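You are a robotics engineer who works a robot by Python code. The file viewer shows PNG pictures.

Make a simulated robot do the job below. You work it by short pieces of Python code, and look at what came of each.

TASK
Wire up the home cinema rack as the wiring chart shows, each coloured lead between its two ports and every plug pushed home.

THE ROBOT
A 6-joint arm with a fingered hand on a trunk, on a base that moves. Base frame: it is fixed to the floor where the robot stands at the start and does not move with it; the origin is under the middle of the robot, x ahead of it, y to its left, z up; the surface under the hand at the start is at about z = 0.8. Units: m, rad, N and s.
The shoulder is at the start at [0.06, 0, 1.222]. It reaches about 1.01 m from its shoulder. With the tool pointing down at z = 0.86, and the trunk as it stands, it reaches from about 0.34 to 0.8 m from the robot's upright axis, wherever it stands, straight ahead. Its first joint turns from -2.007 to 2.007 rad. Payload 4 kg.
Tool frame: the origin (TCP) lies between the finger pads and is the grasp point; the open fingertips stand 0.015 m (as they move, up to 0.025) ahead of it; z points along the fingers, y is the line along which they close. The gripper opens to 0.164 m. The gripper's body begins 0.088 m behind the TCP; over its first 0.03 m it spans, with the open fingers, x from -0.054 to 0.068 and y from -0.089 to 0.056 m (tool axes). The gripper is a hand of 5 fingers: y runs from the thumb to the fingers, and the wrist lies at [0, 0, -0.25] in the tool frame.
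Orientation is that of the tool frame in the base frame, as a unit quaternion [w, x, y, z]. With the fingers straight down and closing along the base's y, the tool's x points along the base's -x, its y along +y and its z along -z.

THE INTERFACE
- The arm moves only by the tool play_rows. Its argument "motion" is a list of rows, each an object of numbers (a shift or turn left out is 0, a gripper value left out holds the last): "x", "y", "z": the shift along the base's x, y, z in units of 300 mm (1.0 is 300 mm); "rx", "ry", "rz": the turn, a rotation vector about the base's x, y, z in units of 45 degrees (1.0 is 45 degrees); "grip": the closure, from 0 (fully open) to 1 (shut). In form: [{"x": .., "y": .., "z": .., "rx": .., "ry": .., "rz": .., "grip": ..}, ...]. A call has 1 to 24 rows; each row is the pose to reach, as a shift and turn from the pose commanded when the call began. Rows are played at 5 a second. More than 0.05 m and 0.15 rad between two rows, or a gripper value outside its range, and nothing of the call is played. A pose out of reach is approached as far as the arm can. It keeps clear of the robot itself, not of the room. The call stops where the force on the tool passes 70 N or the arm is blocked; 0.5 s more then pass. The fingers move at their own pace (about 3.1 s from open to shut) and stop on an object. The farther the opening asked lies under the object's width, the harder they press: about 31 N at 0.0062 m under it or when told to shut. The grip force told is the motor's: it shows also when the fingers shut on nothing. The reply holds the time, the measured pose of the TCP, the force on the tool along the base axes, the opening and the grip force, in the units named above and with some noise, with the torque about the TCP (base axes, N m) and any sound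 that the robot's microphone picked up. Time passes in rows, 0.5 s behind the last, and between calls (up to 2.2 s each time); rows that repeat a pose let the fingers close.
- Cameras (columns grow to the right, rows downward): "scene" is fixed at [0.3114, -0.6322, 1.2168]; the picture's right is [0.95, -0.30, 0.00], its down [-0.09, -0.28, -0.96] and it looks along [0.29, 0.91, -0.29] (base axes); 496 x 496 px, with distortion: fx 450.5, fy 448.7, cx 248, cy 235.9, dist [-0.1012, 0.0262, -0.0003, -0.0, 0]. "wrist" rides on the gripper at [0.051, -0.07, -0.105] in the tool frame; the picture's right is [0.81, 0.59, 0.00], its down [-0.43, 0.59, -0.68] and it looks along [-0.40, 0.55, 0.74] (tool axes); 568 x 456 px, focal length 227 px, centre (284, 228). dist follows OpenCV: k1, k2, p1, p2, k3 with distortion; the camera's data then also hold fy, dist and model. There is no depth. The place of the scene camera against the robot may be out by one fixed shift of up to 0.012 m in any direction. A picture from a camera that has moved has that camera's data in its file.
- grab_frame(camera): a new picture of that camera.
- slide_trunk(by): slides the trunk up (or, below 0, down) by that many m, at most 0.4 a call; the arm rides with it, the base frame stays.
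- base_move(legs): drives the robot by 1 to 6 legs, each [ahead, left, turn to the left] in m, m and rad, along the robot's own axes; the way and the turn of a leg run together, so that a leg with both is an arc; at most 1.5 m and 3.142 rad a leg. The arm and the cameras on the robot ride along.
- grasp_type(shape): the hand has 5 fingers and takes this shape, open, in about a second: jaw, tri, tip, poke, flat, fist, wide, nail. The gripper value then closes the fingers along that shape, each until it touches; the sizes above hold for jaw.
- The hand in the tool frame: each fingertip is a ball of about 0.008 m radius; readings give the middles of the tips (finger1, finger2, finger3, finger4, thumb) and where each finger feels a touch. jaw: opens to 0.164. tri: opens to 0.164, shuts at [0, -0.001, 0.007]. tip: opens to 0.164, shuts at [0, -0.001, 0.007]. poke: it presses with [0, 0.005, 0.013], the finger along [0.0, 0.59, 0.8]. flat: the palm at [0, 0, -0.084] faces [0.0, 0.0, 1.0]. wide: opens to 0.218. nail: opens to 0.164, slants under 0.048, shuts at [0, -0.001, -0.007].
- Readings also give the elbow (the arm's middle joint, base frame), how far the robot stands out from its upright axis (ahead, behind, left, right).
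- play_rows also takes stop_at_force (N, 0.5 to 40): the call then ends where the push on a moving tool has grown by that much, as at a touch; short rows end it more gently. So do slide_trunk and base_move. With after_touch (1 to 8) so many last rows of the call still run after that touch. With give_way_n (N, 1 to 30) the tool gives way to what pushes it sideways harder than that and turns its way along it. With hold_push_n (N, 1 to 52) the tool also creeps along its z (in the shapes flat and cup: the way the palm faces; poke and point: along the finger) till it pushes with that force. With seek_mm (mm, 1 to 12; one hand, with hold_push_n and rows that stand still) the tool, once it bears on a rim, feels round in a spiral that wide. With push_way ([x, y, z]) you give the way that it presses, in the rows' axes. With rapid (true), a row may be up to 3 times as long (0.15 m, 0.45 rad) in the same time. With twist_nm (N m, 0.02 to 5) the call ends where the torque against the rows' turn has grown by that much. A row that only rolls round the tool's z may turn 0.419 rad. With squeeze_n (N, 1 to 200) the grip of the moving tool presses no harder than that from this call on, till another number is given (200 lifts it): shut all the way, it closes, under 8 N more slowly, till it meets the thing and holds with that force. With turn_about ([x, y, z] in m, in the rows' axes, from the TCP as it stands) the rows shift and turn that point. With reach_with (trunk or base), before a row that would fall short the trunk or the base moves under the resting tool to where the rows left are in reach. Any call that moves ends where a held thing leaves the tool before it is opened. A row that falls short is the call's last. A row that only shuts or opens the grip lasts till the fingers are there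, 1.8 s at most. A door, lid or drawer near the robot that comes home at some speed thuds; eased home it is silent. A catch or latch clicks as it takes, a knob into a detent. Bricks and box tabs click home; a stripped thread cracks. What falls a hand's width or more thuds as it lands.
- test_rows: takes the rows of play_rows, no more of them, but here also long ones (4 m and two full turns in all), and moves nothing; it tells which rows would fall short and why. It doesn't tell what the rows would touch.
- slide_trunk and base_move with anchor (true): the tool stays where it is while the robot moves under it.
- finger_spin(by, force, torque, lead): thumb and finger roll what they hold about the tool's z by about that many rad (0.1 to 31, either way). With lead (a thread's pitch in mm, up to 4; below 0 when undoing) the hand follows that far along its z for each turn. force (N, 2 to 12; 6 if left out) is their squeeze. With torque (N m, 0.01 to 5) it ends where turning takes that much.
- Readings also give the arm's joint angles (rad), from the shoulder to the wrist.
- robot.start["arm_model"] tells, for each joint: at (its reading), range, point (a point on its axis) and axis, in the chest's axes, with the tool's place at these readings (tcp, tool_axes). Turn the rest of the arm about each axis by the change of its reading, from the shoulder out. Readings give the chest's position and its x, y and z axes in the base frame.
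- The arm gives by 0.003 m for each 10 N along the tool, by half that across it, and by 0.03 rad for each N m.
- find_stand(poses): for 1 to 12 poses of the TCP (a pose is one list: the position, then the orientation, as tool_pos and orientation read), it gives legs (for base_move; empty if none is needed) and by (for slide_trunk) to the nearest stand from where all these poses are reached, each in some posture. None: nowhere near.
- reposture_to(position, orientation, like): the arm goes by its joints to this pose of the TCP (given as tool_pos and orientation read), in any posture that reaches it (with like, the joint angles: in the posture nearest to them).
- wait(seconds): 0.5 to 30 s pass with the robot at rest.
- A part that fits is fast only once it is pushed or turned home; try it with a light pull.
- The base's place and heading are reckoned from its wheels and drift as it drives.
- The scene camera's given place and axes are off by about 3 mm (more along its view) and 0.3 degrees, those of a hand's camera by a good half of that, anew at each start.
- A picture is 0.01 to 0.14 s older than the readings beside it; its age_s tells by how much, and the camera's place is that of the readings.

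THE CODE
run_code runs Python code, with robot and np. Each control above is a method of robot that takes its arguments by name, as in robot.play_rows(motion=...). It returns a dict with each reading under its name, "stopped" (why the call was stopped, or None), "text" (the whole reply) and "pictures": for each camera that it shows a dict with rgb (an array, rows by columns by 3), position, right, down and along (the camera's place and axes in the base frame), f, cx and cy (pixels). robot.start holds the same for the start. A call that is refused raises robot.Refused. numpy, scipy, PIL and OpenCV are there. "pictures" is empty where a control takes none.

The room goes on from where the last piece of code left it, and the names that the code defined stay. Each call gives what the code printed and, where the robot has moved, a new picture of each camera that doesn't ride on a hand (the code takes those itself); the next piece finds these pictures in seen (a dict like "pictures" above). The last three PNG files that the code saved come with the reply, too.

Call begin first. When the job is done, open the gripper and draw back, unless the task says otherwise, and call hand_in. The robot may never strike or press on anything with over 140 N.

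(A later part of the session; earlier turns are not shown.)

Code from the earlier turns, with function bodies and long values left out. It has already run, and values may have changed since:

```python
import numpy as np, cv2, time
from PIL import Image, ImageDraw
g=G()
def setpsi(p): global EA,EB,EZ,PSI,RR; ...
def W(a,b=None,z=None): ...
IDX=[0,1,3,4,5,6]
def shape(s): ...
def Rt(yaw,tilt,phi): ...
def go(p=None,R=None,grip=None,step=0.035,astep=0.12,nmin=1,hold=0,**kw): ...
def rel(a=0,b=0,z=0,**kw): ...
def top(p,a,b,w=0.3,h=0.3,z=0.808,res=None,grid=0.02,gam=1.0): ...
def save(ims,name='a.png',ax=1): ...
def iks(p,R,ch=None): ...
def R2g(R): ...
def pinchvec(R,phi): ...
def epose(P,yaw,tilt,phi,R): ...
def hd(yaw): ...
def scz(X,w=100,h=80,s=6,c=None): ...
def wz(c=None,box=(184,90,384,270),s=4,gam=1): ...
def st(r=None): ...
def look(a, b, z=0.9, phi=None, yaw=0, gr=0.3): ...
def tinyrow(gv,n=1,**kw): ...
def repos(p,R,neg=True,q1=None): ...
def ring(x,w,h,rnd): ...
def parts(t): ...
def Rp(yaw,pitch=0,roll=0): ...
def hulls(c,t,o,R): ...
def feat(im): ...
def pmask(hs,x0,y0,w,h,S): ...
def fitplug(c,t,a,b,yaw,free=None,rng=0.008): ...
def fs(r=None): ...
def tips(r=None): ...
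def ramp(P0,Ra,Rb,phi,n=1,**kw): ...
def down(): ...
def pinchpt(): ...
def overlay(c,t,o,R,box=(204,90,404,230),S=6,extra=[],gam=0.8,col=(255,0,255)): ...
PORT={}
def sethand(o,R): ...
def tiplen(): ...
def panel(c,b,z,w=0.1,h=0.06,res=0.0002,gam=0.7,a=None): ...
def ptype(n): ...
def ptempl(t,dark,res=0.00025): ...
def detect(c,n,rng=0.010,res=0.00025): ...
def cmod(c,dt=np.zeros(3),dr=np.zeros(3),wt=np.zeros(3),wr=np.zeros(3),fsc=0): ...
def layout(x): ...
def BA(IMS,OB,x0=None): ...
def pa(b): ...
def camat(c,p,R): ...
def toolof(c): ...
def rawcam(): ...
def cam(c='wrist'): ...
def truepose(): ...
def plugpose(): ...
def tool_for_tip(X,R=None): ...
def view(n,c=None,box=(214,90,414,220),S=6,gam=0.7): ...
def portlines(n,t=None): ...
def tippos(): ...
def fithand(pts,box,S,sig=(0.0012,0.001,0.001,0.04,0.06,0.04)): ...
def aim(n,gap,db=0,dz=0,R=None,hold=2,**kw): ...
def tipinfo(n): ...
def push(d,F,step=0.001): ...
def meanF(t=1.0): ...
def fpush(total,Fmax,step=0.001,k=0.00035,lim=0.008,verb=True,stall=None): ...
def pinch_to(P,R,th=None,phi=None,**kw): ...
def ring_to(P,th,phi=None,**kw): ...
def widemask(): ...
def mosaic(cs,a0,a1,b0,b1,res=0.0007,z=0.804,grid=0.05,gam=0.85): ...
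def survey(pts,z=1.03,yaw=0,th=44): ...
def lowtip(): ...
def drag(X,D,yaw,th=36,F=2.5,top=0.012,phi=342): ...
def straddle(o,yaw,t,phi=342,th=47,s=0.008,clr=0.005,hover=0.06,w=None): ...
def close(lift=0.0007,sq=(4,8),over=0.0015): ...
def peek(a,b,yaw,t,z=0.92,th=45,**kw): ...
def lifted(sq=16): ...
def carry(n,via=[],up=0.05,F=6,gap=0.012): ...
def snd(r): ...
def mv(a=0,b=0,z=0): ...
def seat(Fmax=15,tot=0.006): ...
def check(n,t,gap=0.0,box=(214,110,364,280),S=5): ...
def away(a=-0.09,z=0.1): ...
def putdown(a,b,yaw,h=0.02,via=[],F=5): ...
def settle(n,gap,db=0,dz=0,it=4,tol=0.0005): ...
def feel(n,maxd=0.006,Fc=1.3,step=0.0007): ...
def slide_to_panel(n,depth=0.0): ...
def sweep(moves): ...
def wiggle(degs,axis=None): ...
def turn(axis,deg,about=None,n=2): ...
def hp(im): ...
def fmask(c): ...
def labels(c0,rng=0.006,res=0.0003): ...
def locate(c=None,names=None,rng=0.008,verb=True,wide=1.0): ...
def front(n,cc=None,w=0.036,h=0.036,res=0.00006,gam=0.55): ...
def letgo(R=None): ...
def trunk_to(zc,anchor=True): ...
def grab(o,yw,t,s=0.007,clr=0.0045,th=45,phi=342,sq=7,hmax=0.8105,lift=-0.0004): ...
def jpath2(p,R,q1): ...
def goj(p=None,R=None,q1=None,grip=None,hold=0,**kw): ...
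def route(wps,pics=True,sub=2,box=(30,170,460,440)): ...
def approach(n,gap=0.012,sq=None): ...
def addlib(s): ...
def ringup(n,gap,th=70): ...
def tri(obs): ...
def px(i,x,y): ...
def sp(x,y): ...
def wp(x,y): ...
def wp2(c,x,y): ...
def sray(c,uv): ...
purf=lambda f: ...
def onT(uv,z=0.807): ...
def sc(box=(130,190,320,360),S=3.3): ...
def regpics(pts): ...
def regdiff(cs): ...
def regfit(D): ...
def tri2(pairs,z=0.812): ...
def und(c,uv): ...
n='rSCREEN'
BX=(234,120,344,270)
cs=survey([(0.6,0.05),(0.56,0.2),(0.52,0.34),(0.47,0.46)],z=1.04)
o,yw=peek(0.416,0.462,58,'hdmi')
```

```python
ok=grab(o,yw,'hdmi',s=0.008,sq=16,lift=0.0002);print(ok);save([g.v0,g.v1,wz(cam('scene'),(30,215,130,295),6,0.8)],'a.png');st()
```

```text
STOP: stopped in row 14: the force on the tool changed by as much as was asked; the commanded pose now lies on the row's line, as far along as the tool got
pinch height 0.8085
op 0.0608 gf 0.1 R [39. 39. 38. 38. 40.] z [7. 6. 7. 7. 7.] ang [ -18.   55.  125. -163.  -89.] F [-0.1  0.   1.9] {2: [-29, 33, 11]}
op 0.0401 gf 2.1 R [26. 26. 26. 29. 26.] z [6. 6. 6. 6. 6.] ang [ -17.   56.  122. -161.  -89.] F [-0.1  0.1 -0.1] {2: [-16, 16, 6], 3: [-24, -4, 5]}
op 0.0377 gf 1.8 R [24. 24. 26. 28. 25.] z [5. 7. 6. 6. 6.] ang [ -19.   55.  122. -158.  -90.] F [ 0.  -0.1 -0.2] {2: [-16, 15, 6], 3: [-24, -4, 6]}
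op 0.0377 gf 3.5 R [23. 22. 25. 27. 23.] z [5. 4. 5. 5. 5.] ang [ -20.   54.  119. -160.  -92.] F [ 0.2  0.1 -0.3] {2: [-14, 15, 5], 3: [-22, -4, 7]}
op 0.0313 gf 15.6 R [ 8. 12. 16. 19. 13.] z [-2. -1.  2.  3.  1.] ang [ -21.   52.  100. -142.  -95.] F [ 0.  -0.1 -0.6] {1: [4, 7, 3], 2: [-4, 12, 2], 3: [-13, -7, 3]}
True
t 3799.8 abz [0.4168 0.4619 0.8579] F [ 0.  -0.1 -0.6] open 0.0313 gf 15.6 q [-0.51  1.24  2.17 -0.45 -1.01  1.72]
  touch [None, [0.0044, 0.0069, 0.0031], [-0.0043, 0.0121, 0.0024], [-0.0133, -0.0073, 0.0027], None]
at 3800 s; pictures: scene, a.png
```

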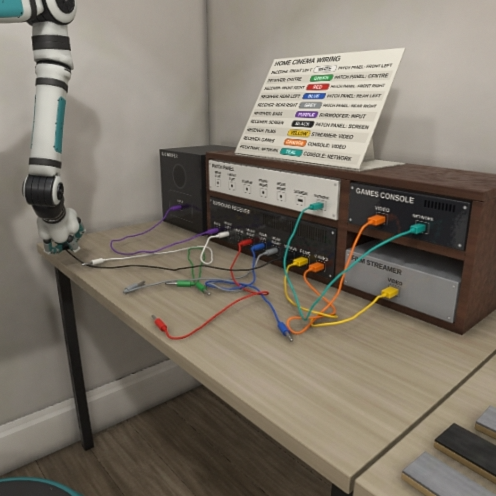

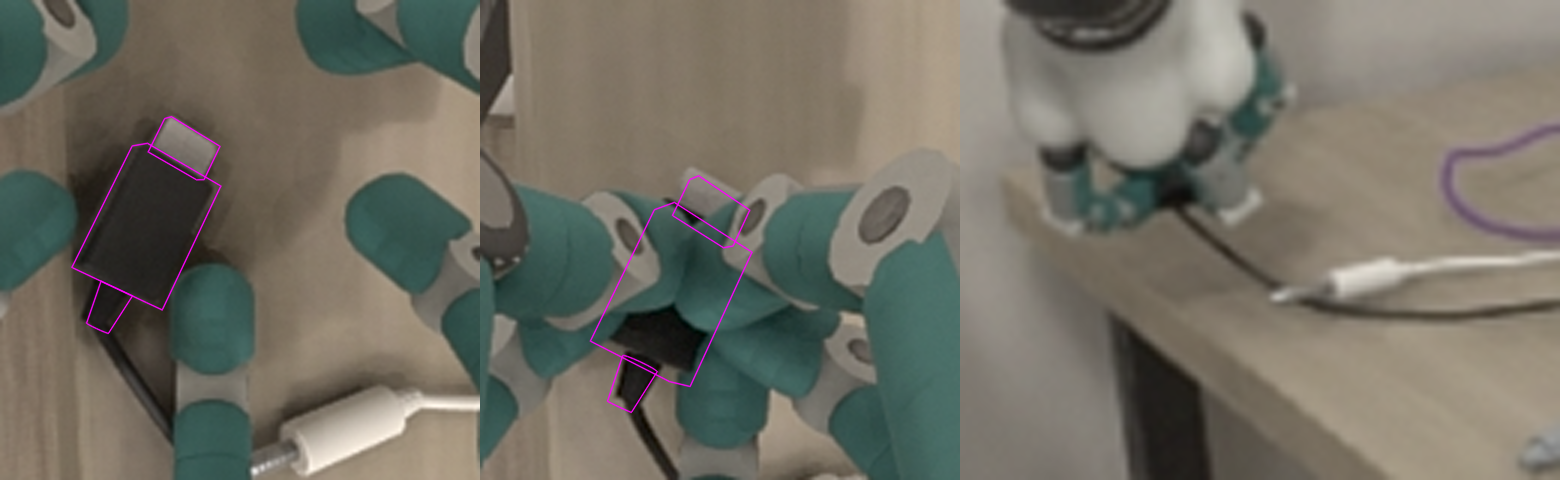

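```python
route([(0.385,0.445,0.862,60),(0.385,0.43,0.90,60)],box=(20,200,200,320));v=np.array(Image.open('a.png'))
trunk_to(1.42);route([(0.47,0.40,1.0,50),(0.55,0.27,1.10,25),(0.57,0.10,1.16,-10)],box=(20,130,360,360));save([cv2.resize(v,None,fx=2,fy=2),np.array(Image.open('a.png'))],'a.png',0);st()
```

```text
(0.385, 0.445, 0.862) F [ 0.6 -1.9 -0.7] op 0.0312 [1, 2, 3] 
(0.385, 0.43, 0.9) F [-0.7  0.5 -0.1] op 0.0291 [2, 3] 
(0.47, 0.4, 1.0) F [-0.1 -0.2 -0.2] op 0.0291 [2, 3] 
(0.55, 0.27, 1.1) F [-0.  -0.3  0.5] op 0.0288 [2, 3] 
(0.57, 0.1, 1.16) F [0.7 0.  0.2] op 0.0288 [2, 3] 
t 3812.3 abz [0.57   0.1    1.1592] F [0.7 0.  0.2] open 0.0288 gf 16.1 q [ 0.12  0.44  2.47  0.07 -0.57  1.86]
  touch [None, None, [-0.0033, 0.0115, 0.002], [-0.0126, -0.0082, 0.0033], None]
at 3812 s; pictures: scene, a.png
```

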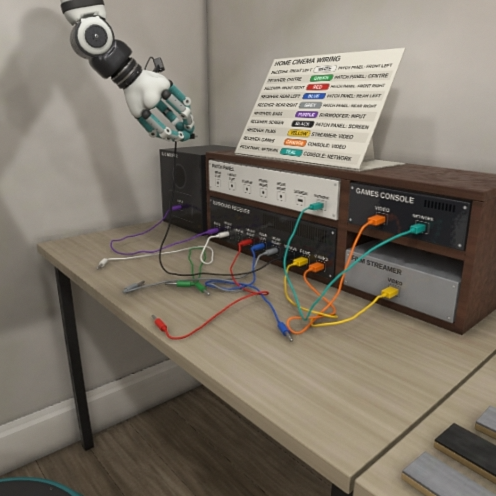

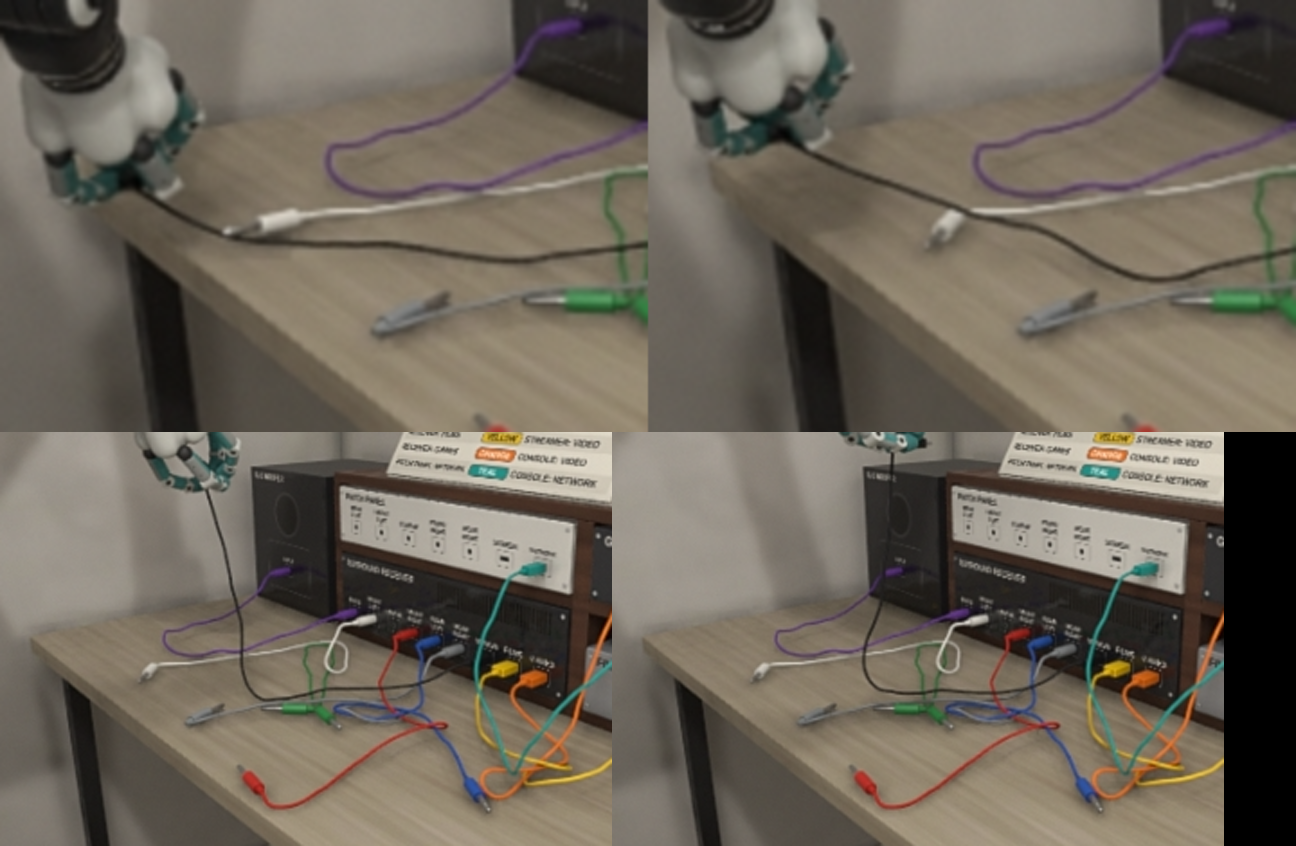

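```python
n='pSCREEN';route([(0.58,-0.10,1.22,-20),(0.64,-0.12,1.19,-15),(0.68,-0.07,1.09,-5),(0.70,-0.02,1.04,0)],box=(130,100,380,360));im=np.array(Image.open('a.png'));save(im,'b.png')
approach(n,0.010)
```

```text
(0.58, -0.1, 1.22) F [-0.1  0.4 -0.8] op 0.0288 [2, 3] 
(0.64, -0.12, 1.19) F [-0.4 -0.  -1.5] op 0.0288 [2, 3] 
(0.68, -0.07, 1.09) F [ 0.3 -0.3 -1.2] op 0.0288 [2, 3] 
(0.7, -0.02, 1.04) F [0.4 0.  0.2] op 0.0292 [2, 3] 
loc ['pRR', 'pSCREEN'] off [-1.  -0.2  0.3] rot [-1.4  0.8  1. ] vs reading [ 0.7  0.4 -0.3] res 0.07
loc ['pRR', 'pSCREEN'] off [-0.  -0.4  0.3] rot [-2.8  1.1  1.3] vs reading [-0.4  0.7  0.1] res 0.09
tip rel. port mm [-9.  -0.3 -0.1] yaw -0.4 pitch -0.0
t 3825.1 abz [ 0.7829 -0.0087  1.003 ] F [ 0.3 -0.2 -0.2] open 0.0292 gf 15.5 q [ 0.32  1.16  1.53 -0.66 -0.38  2.27]
  touch [None, None, [-0.0023, 0.0126, 0.0014], [-0.0127, -0.0082, 0.003], None]
at 3825 s; pictures: scene, b.png, a.png
```

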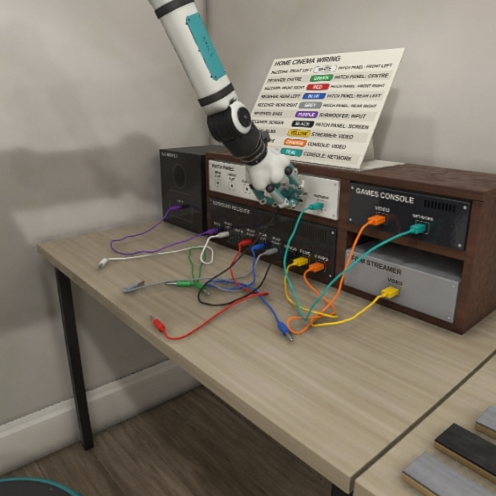

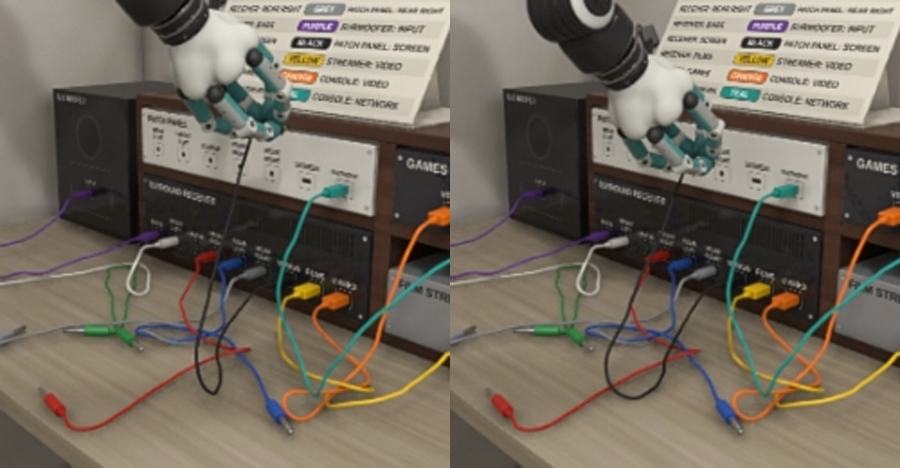

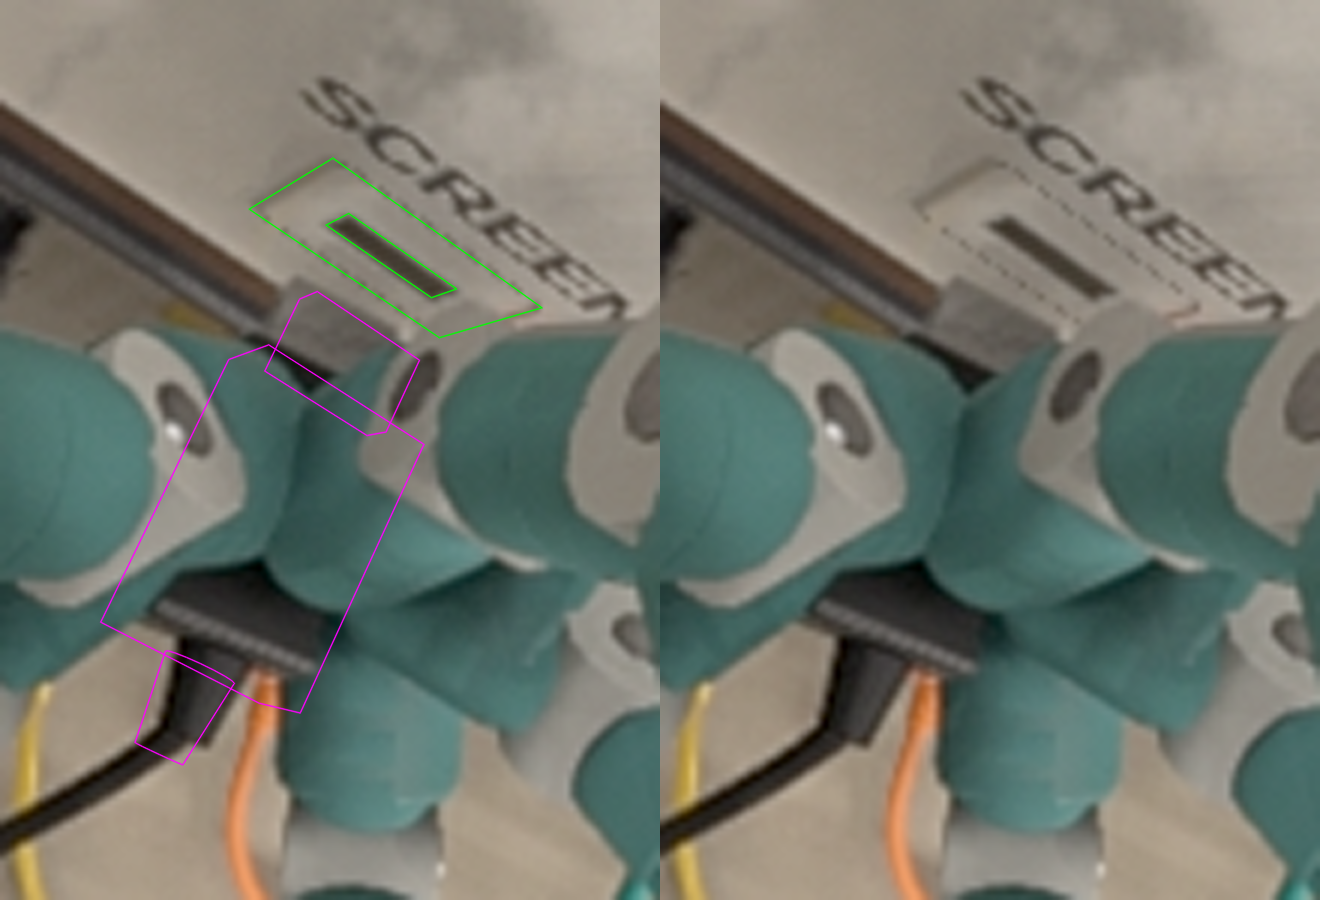

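```python
fithand([((.041,.007,.00225),300,279),((0,.01025,.0055),155,600),((0,-.01025,.0055),318,668),((-.010,0,0),186,738)],BX[:2],6,sig=(0.004,0.001,0.001,0.015,0.03,0.08))
settle(n,0.004);feel(n);save([view(n,g.c,BX,6),front(n)],'a.png');fs()
```

```text
shift mm [ 3.2 -0.8 -2. ] roll,down,left deg [-0.2  6.5  2.9] res [-0.2 -0.8 -0.3  0.1  0.5  1.8 -0.  -1.2]
tip rel. port mm [-3.8  0.4 -0.3] yaw -0.5 pitch -0.0
0.4:0.1/-0.1/-0.2 1.1:-0.2/-0.1/-0.6 1.8:-0.1/-0.2/-0.3 2.5:0.3/-0.3/-0.1 3.2:0.0/0.0/-0.2 3.9:2.5/-0.1/-0.2
loc ['pRR', 'pfr', 'prr', 'pscreen'] off [-1.8  0.5 -0.1] rot [-1.1  1.9 -0.6] vs reading [ 0.3  0.1 -0.9] res 0.11
tip rel. port mm [ 1.9  0.8 -0.4] yaw -0.6 pitch -0.0
op 0.0292 gf 15.8 R [ 7. 11. 15. 19. 12.] z [-2.  1.  2.  3.  1.] ang [ -24.   52.   95. -141.  -91.] F [-2.5 -0.1 -0.2] {2: [-3, 12, 2], 3: [-13, -8, 3]}
at 3838 s; pictures: scene, a.png
```

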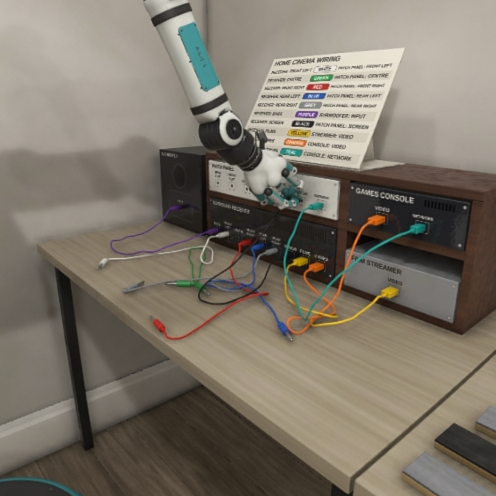

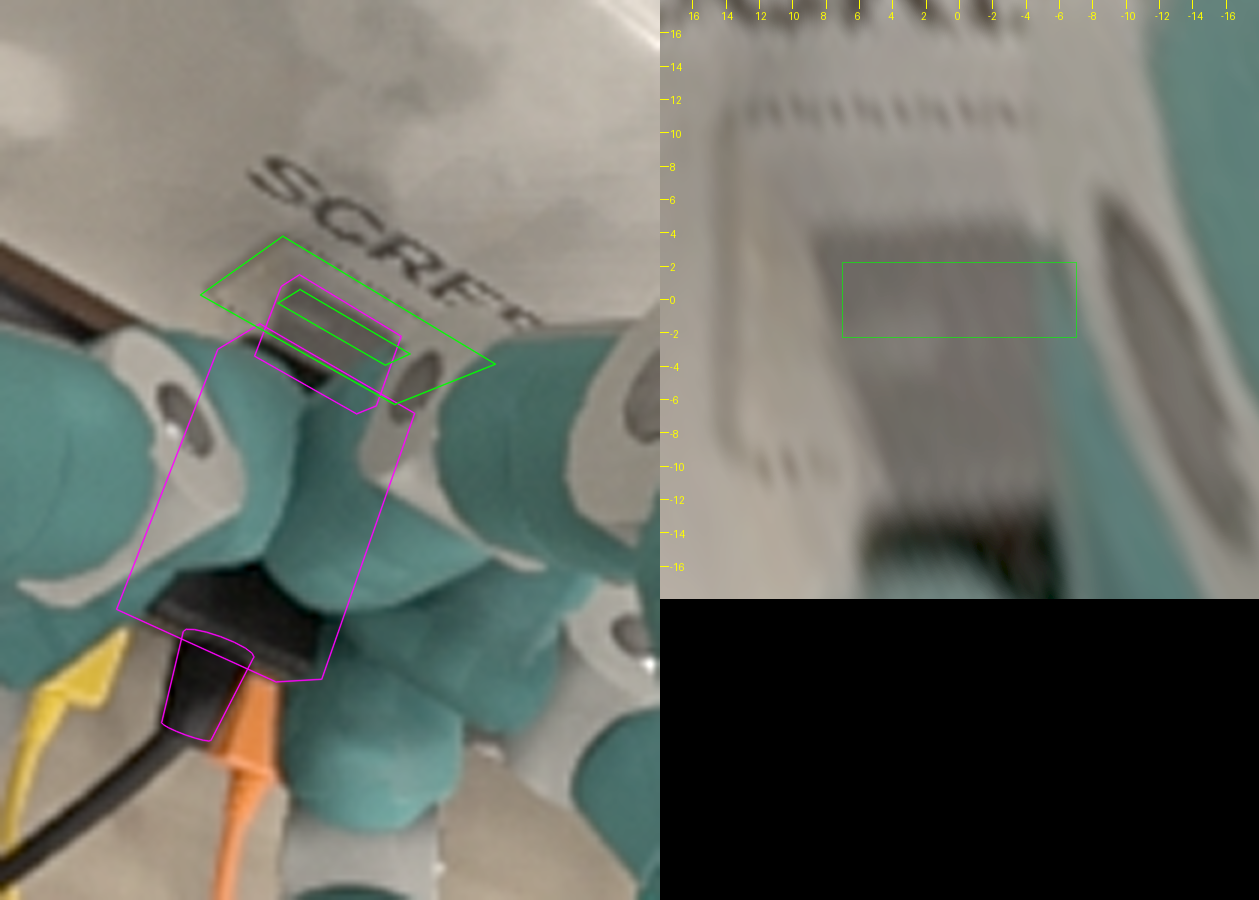

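```python
out=probe([(-1.3,-2.1)]);r,F,d=epush(0.005,6,step=0.0007,lim=0.001);c=cam();g.off=g.off+W(0.00045*(F[0]+2.5),0,0);locate(c);tipinfo(n);save([view(n,c,BX,6),front(n)],'a.png');fs()
```

```text
-1.3,-2.1: 3.4/-1.0/0.5  
1:3.3/-0.8/0.2 1:4.5/-1.2/0.8 2:5.0/-1.3/0.8 3:4.1/-0.1/0.4 4:4.9/-0.4/0.5 4:5.3/-0.6/0.1 5:7.7/-1.0/1.5 lat [-1.   0.7]
loc ['pRR', 'pfr', 'prr', 'pscreen'] off [-3.7  0.4 -1.6] rot [-0.8  2.9 -0.8] vs reading [ 1.7  0.1 -0.9] res 0.04
tip rel. port mm [ 4.9 -1.6 -3.3] yaw -0.6 pitch -0.1
op 0.0285 gf 15.9 R [ 7. 11. 15. 19. 12.] z [-2.  1.  2.  3.  1.] ang [ -12.   52.   95. -141.  -91.] F [-7.7 -1.   1.5] {2: [-3, 12, 2], 3: [-13, -8, 3]}
at 3849 s; pictures: scene, a.png
```

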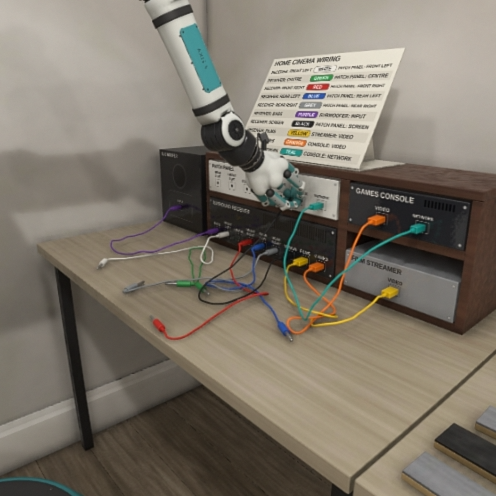

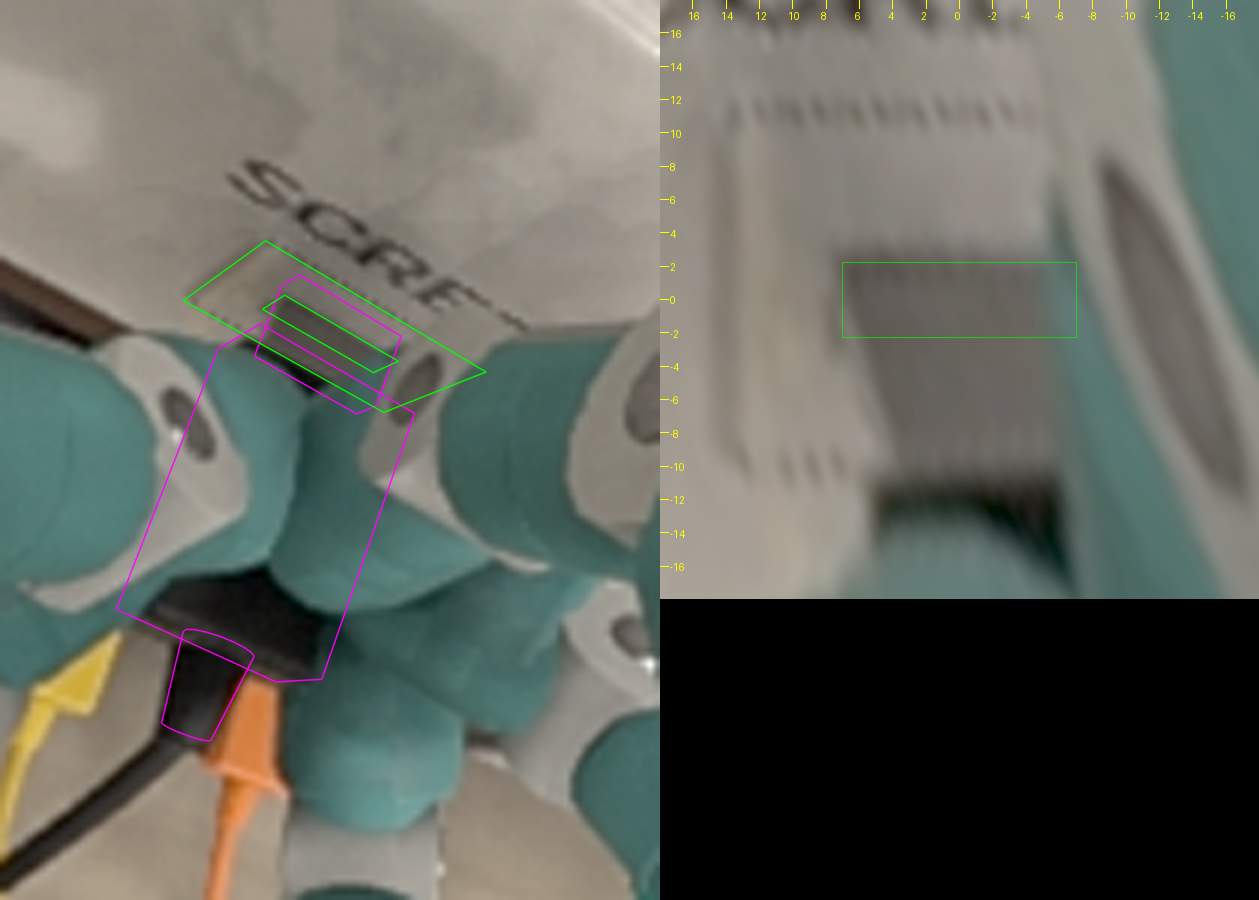

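```python
mv(a=0.0005);wiggle([-1.5,-1.5,1.5,1.5,1.5,1.5,-3],EA);c=cam();locate(c);tipinfo(n);save([view(n,c,BX,6),front(n)],'a.png');fs()
```

```text
-2:8.9/-0.3/1.3  -3:8.2/-0.2/1.8  -2:8.1/-0.5/2.3  +0:7.9/-0.5/1.8  +2:6.7/0.1/1.3  +3:5.0/-0.1/0.9  +0:5.9/-1.0/1.7
loc ['pRR', 'pfr', 'prr', 'pscreen'] off [-3.   0.2 -1.4] rot [ 1.3  2.4 -4.6] vs reading [ 2.1  0.2 -0.8] res 0.16
tip rel. port mm [ 6.1 -1.9 -3.1] yaw -0.8 pitch -0.1
op 0.0286 gf 16.4 R [ 6. 11. 16. 19. 12.] z [-2.  1.  4.  3. -0.] ang [ -22.   52.  101. -141.  -89.] F [-5.9 -1.   1.7] {2: [-3, 12, 1], 3: [-13, -8, 3]}
at 3864 s; pictures: scene, a.png
```

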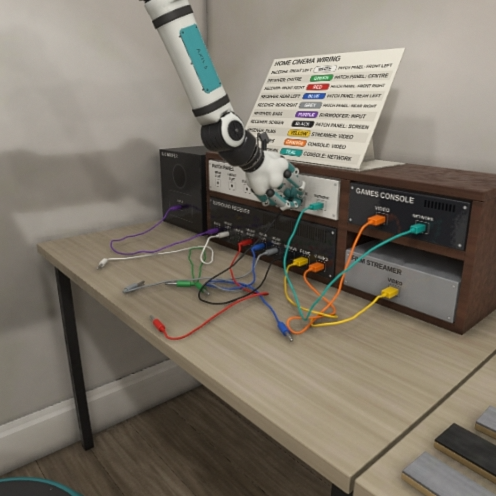

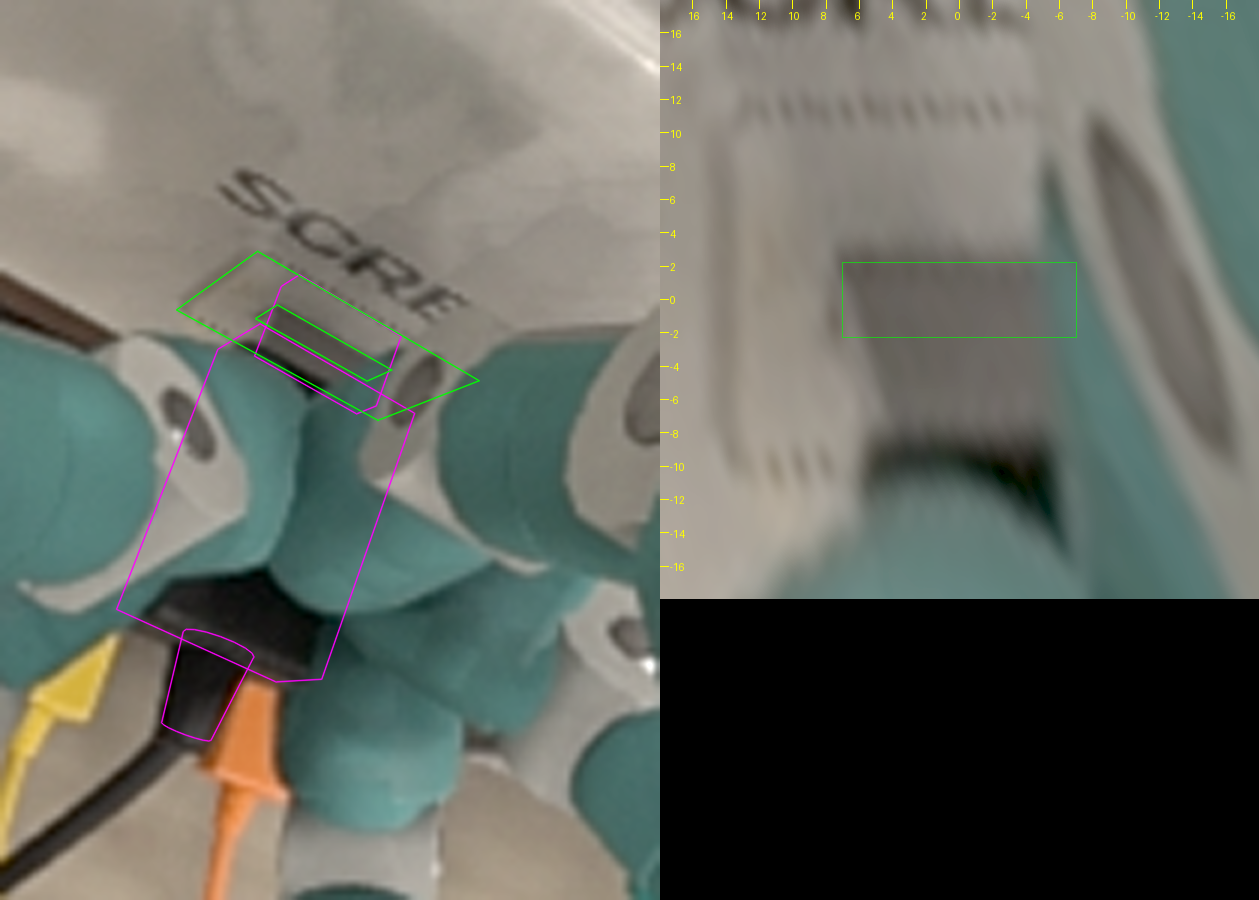

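```python
wiggle([2.2],EA);r,F,d=epush(0.009,12.5,step=0.0008,lim=0.0015);c=cam();g.off=W(-0.0003+0.00045*F[0],0.0003,-0.0015);locate(c);tipinfo(n);save([view(n,c,BX,6),front(n)],'a.png');fs()
```

```text
+2:4.7/-0.4/0.9
1:6.0/-0.3/1.2 2:7.5/-1.2/1.1 2:8.9/-0.6/1.2 3:9.0/-0.5/1.4 4:11.0/-0.7/1.1 5:11.0/-0.5/1.1 6:12.4/0.2/1.3 6:12.8/0.7/1.3 lat [-1.1  1.5]
loc ['pRR', 'pfr', 'prr', 'pscreen'] off [-6.8  1.2 -2. ] rot [-0.7  4.2 -4.6] vs reading [ 1.  -0.  -1.2] res 0.17
tip rel. port mm [ 8.7 -1.9 -2.2] yaw -0.8 pitch -0.2
op 0.0286 gf 16.0 R [ 6. 11. 16. 19. 12.] z [-2.  1.  4.  3.  0.] ang [ -22.   52.  101. -141.  -89.] F [-12.8   0.7   1.3] {2: [-3, 12, 2], 3: [-12, -8, 5]}
at 3874 s; pictures: scene, a.png
```

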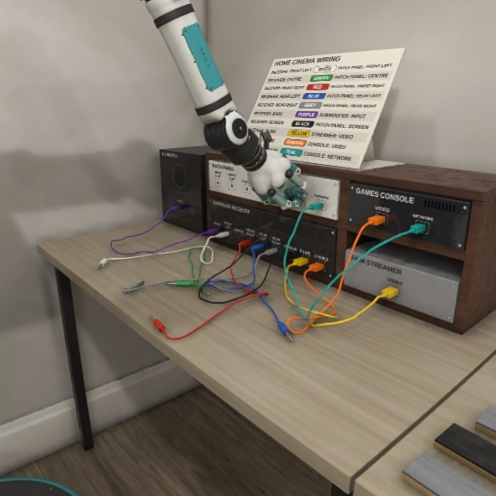

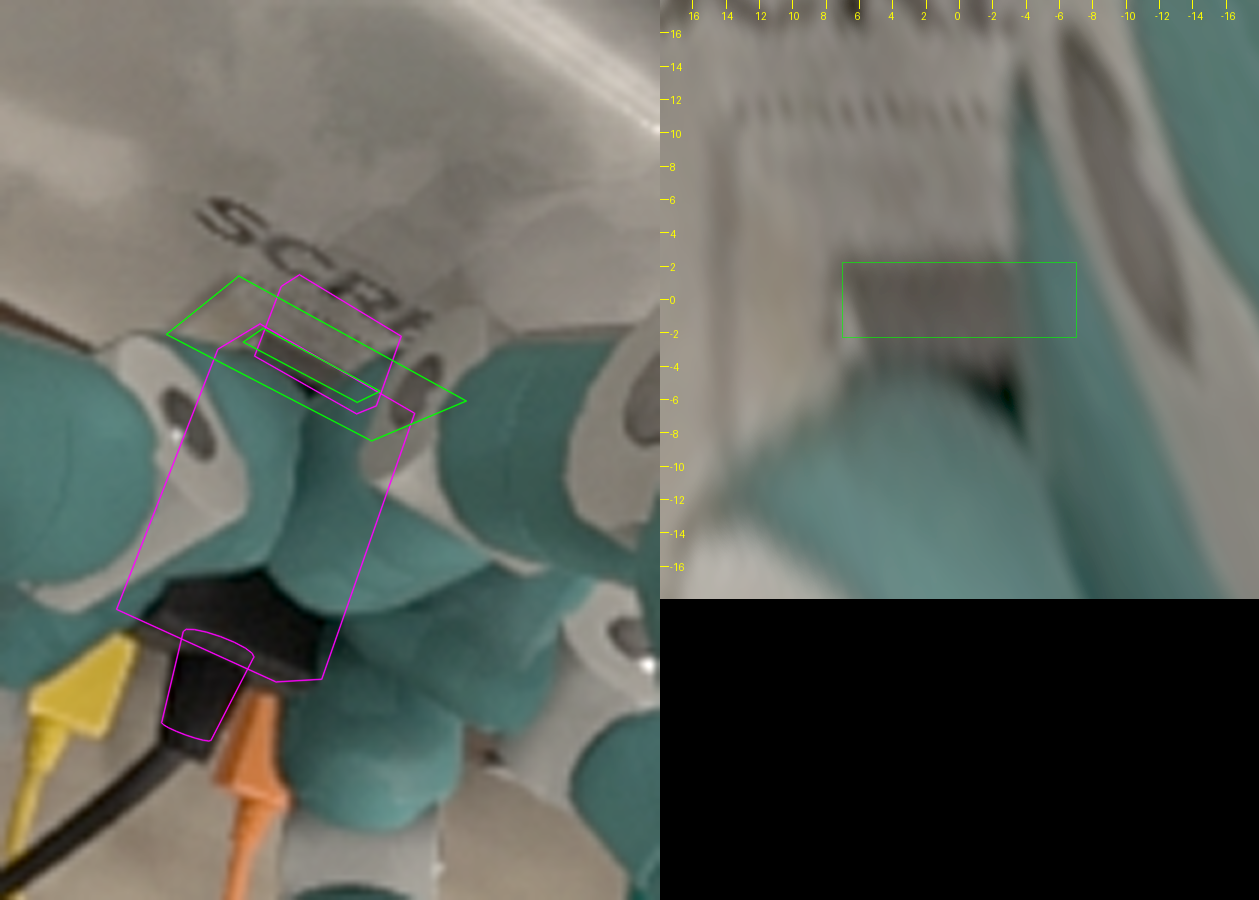

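```python
wiggle([-1.5,1.5],EA);r,F,d=epush(0.004,14,step=0.0008,lim=0.0005)
mv(a=-0.003);letgo();g.off=W(-0.0005,0.0003,-0.0005);rel(a=-0.003,z=0.003,hold=3);v=check(n,'hdmi',0.003);save([v,scz(W(PORT[n]),80,80,8)],'a.png')
```

```text
-2:12.6/0.5/1.2  +0:10.4/-0.1/0.4
1:10.3/0.3/0.7 2:9.7/0.4/0.5snap lat [0. 0.]
op 0.0475 gf 0.1 R [33. 33. 32. 32. 32.] z [7. 7. 7. 6. 8.] ang [ -18.   55.  126. -161.  -89.] F [-0.   0.1  0. ] {}
loc ['pRR', 'pfr', 'prr', 'pscreen'] off [-1.9  0.9 -0. ] rot [-3.   4.1 -1.9] vs reading [ 1.6  0.3 -1.4] res 0.20
at 3885 s; pictures: scene, a.png
```

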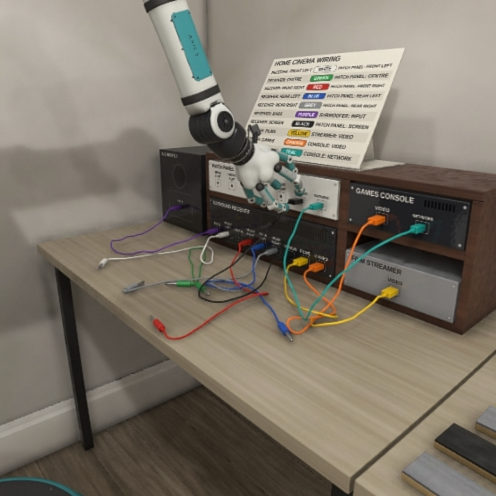

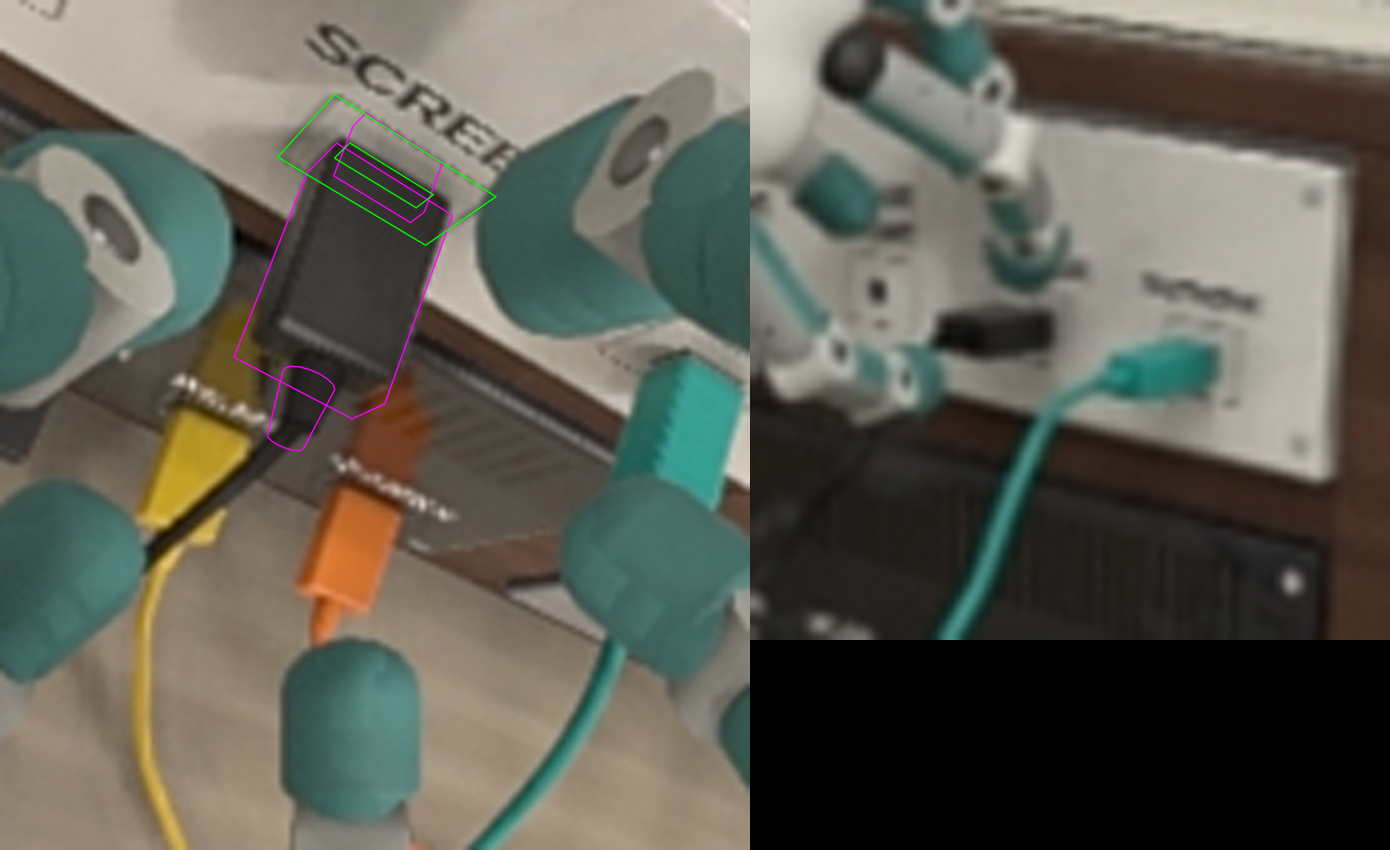

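```python
ringup(n,0.001);fpush(0.012,17,lim=0.001,k=0.0001);fs();v=unring(n,'hdmi');rel(a=-0.03,z=0.005,step=0.01,hold=2);save([v,scz(W(PORT[n]),60,60,12)],'a.png')
```

```text
op 0.0161 gf 0.1 R [15. 15. 16. 16. 16.] z [7. 6. 7. 7. 6.] ang [ -14.   54.  126. -163.  -90.] F [0.  0.1 0.1] {}
op 0.0 gf 2.7 R [ 9.  8. 11. 11.  7.] z [ 7. 11. 12. 11.  7.] ang [ -15.   51.  118. -160.  -92.] F [-2.7  0.1 -0.1] {0: [6, -2, 10], 1: [3, 3, 12], 4: [2, -5, 9]}
1:7.6/-0.3/-0.0 2:9.6/0.5/-0.3 3:11.9/0.1/0.3 4:13.6/-0.5/-0.2 5:14.6/-1.6/0.0 6:15.9/-1.3/0.2 7:17.3/-1.4/0.5 lat [-0.3  0. ]
op 0.0 gf 2.7 R [10.  7.  9. 11.  6.] z [ 6. 11. 12. 11.  6.] ang [ -15.   46.  123. -161.  -90.] F [-17.3  -1.4   0.5] {1: [4, 2, 12], 4: [2, -4, 11]}
loc ['pRR', 'pfr', 'prr', 'pscreen'] off [-0.8 -0.3 -1. ] rot [-2.6  3.1 -5.8] vs reading [ 1.6  0.4 -1.2] res 0.11
at 3906 s; pictures: scene, a.png
```

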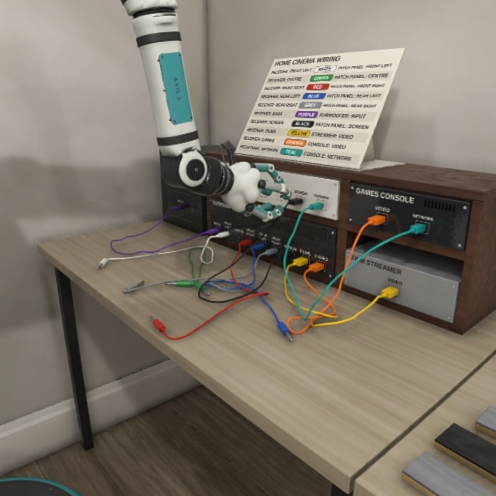

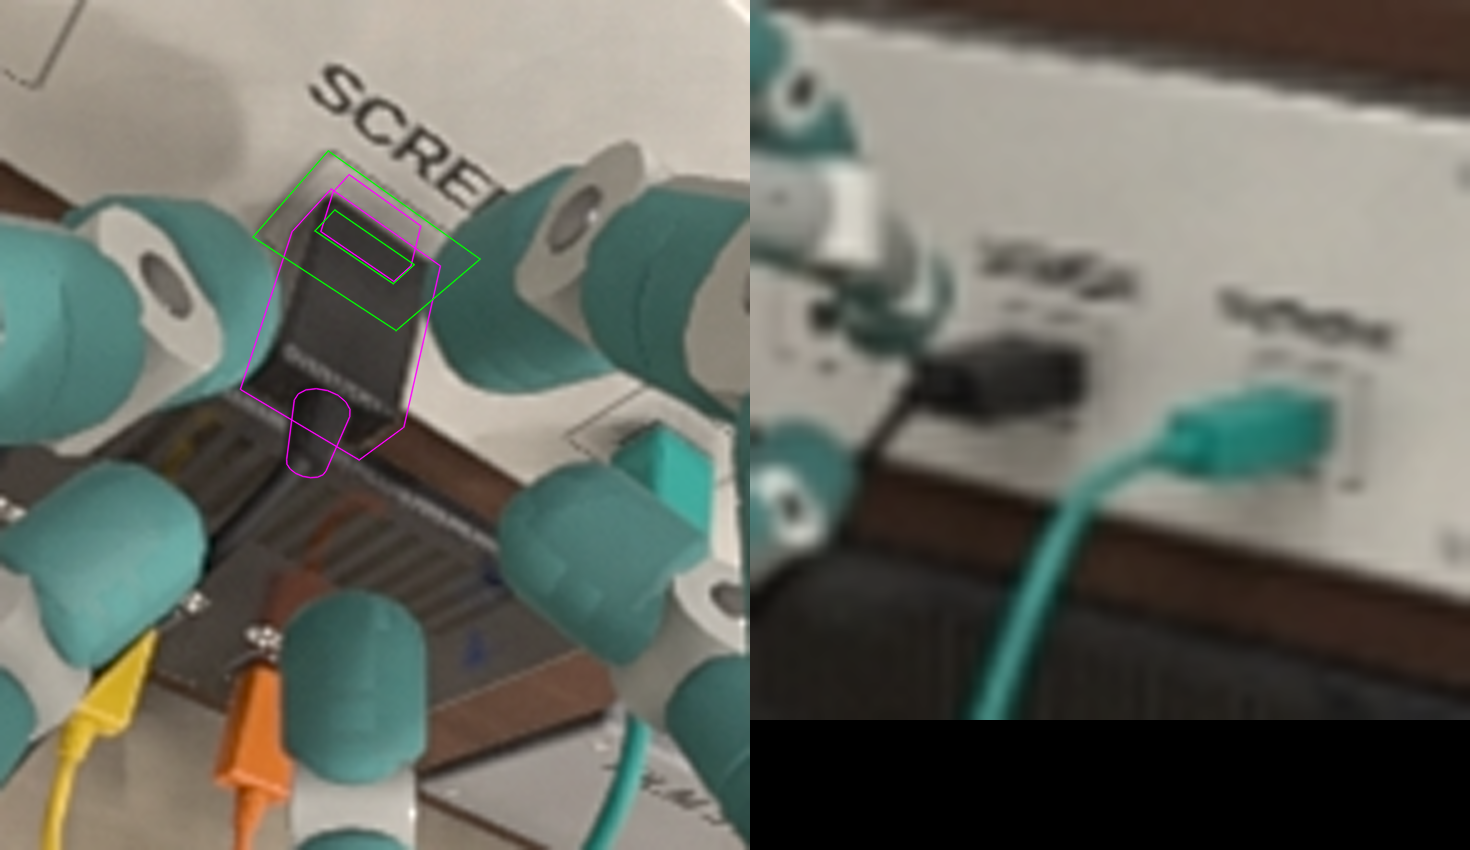

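```python
rel(a=-0.02,z=0.03,step=0.01,stop_at_force=4);go(W(0.62,0.0,1.10),Rt(0,45,342),stop_at_force=5);trunk_to(1.36,anchor=False)
cs=survey([(0.55,-0.2),(0.53,-0.05),(0.58,0.06),(0.56,0.2),(0.62,0.3),(0.52,0.38)],z=1.04);g.cs=cs
save(mosaic(cs,0.36,0.84,-0.3,0.58,res=0.0005),'a.png');print(g.done)
```

```text
['rRR', 'rGAMES', 'cVID', 'rBASS', 'rFILMS', 'sVID', 'pNET', 'cNET', 'sub', 'rFL', 'rRL', 'rFR', 'rSCREEN', 'pSCREEN']
at 3926 s; pictures: scene, a.png
```

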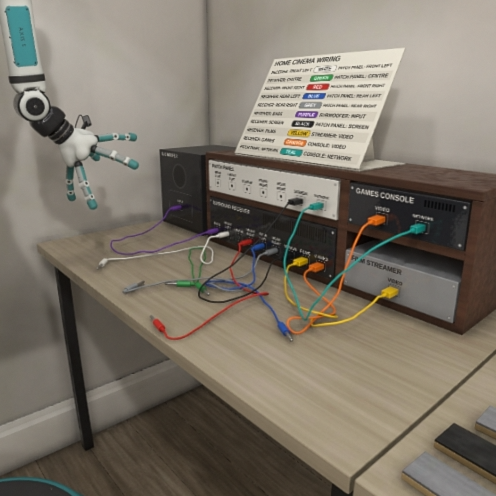

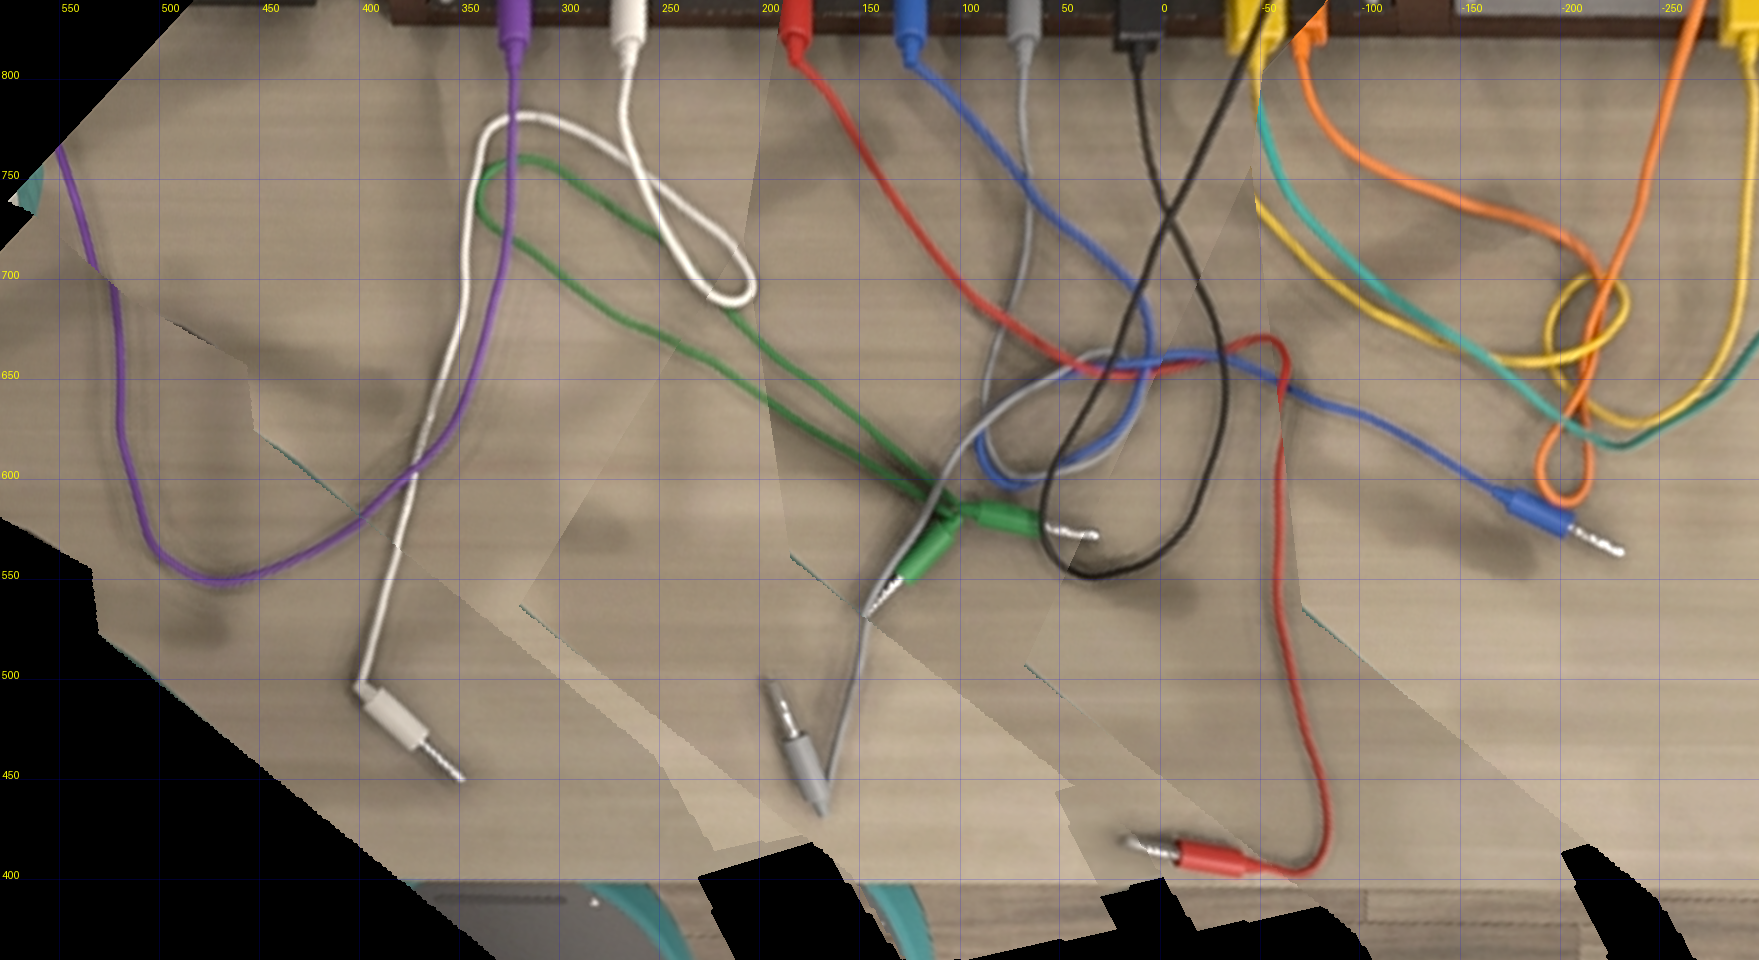

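```python
shape('jaw');goj(W(0.56,0.15,1.04),Rt(10,45,342),grip=0.4,squeeze_n=200);goj(W(0.47,0.0,1.0),Rt(60,45,342));st()
o,yw=peek(0.41,-0.026,82,'jack');save([g.vis,wz(g.c,(120,100,420,400),3)],'a.png');st()
```

```text
t 3931.8 abz [ 0.4707 -0.0013  0.9974] F [-0.5  0.1  0.3] open 0.0976 gf 0.0 q [ 0.82  0.88  1.99 -2.1  -0.89  2.21]
fit jack rear [ 0.4084 -0.0407  0.8075] yaw 80.5 q 0.88 {}
t 3933.3 abz [ 0.4107 -0.0161  0.9199] F [ 0.  -0.2 -0.4] open 0.1129 gf 0.0 q [ 0.87  1.12  1.77 -2.45 -0.96  2.1 ]
at 3933 s; pictures: scene, a.png
```

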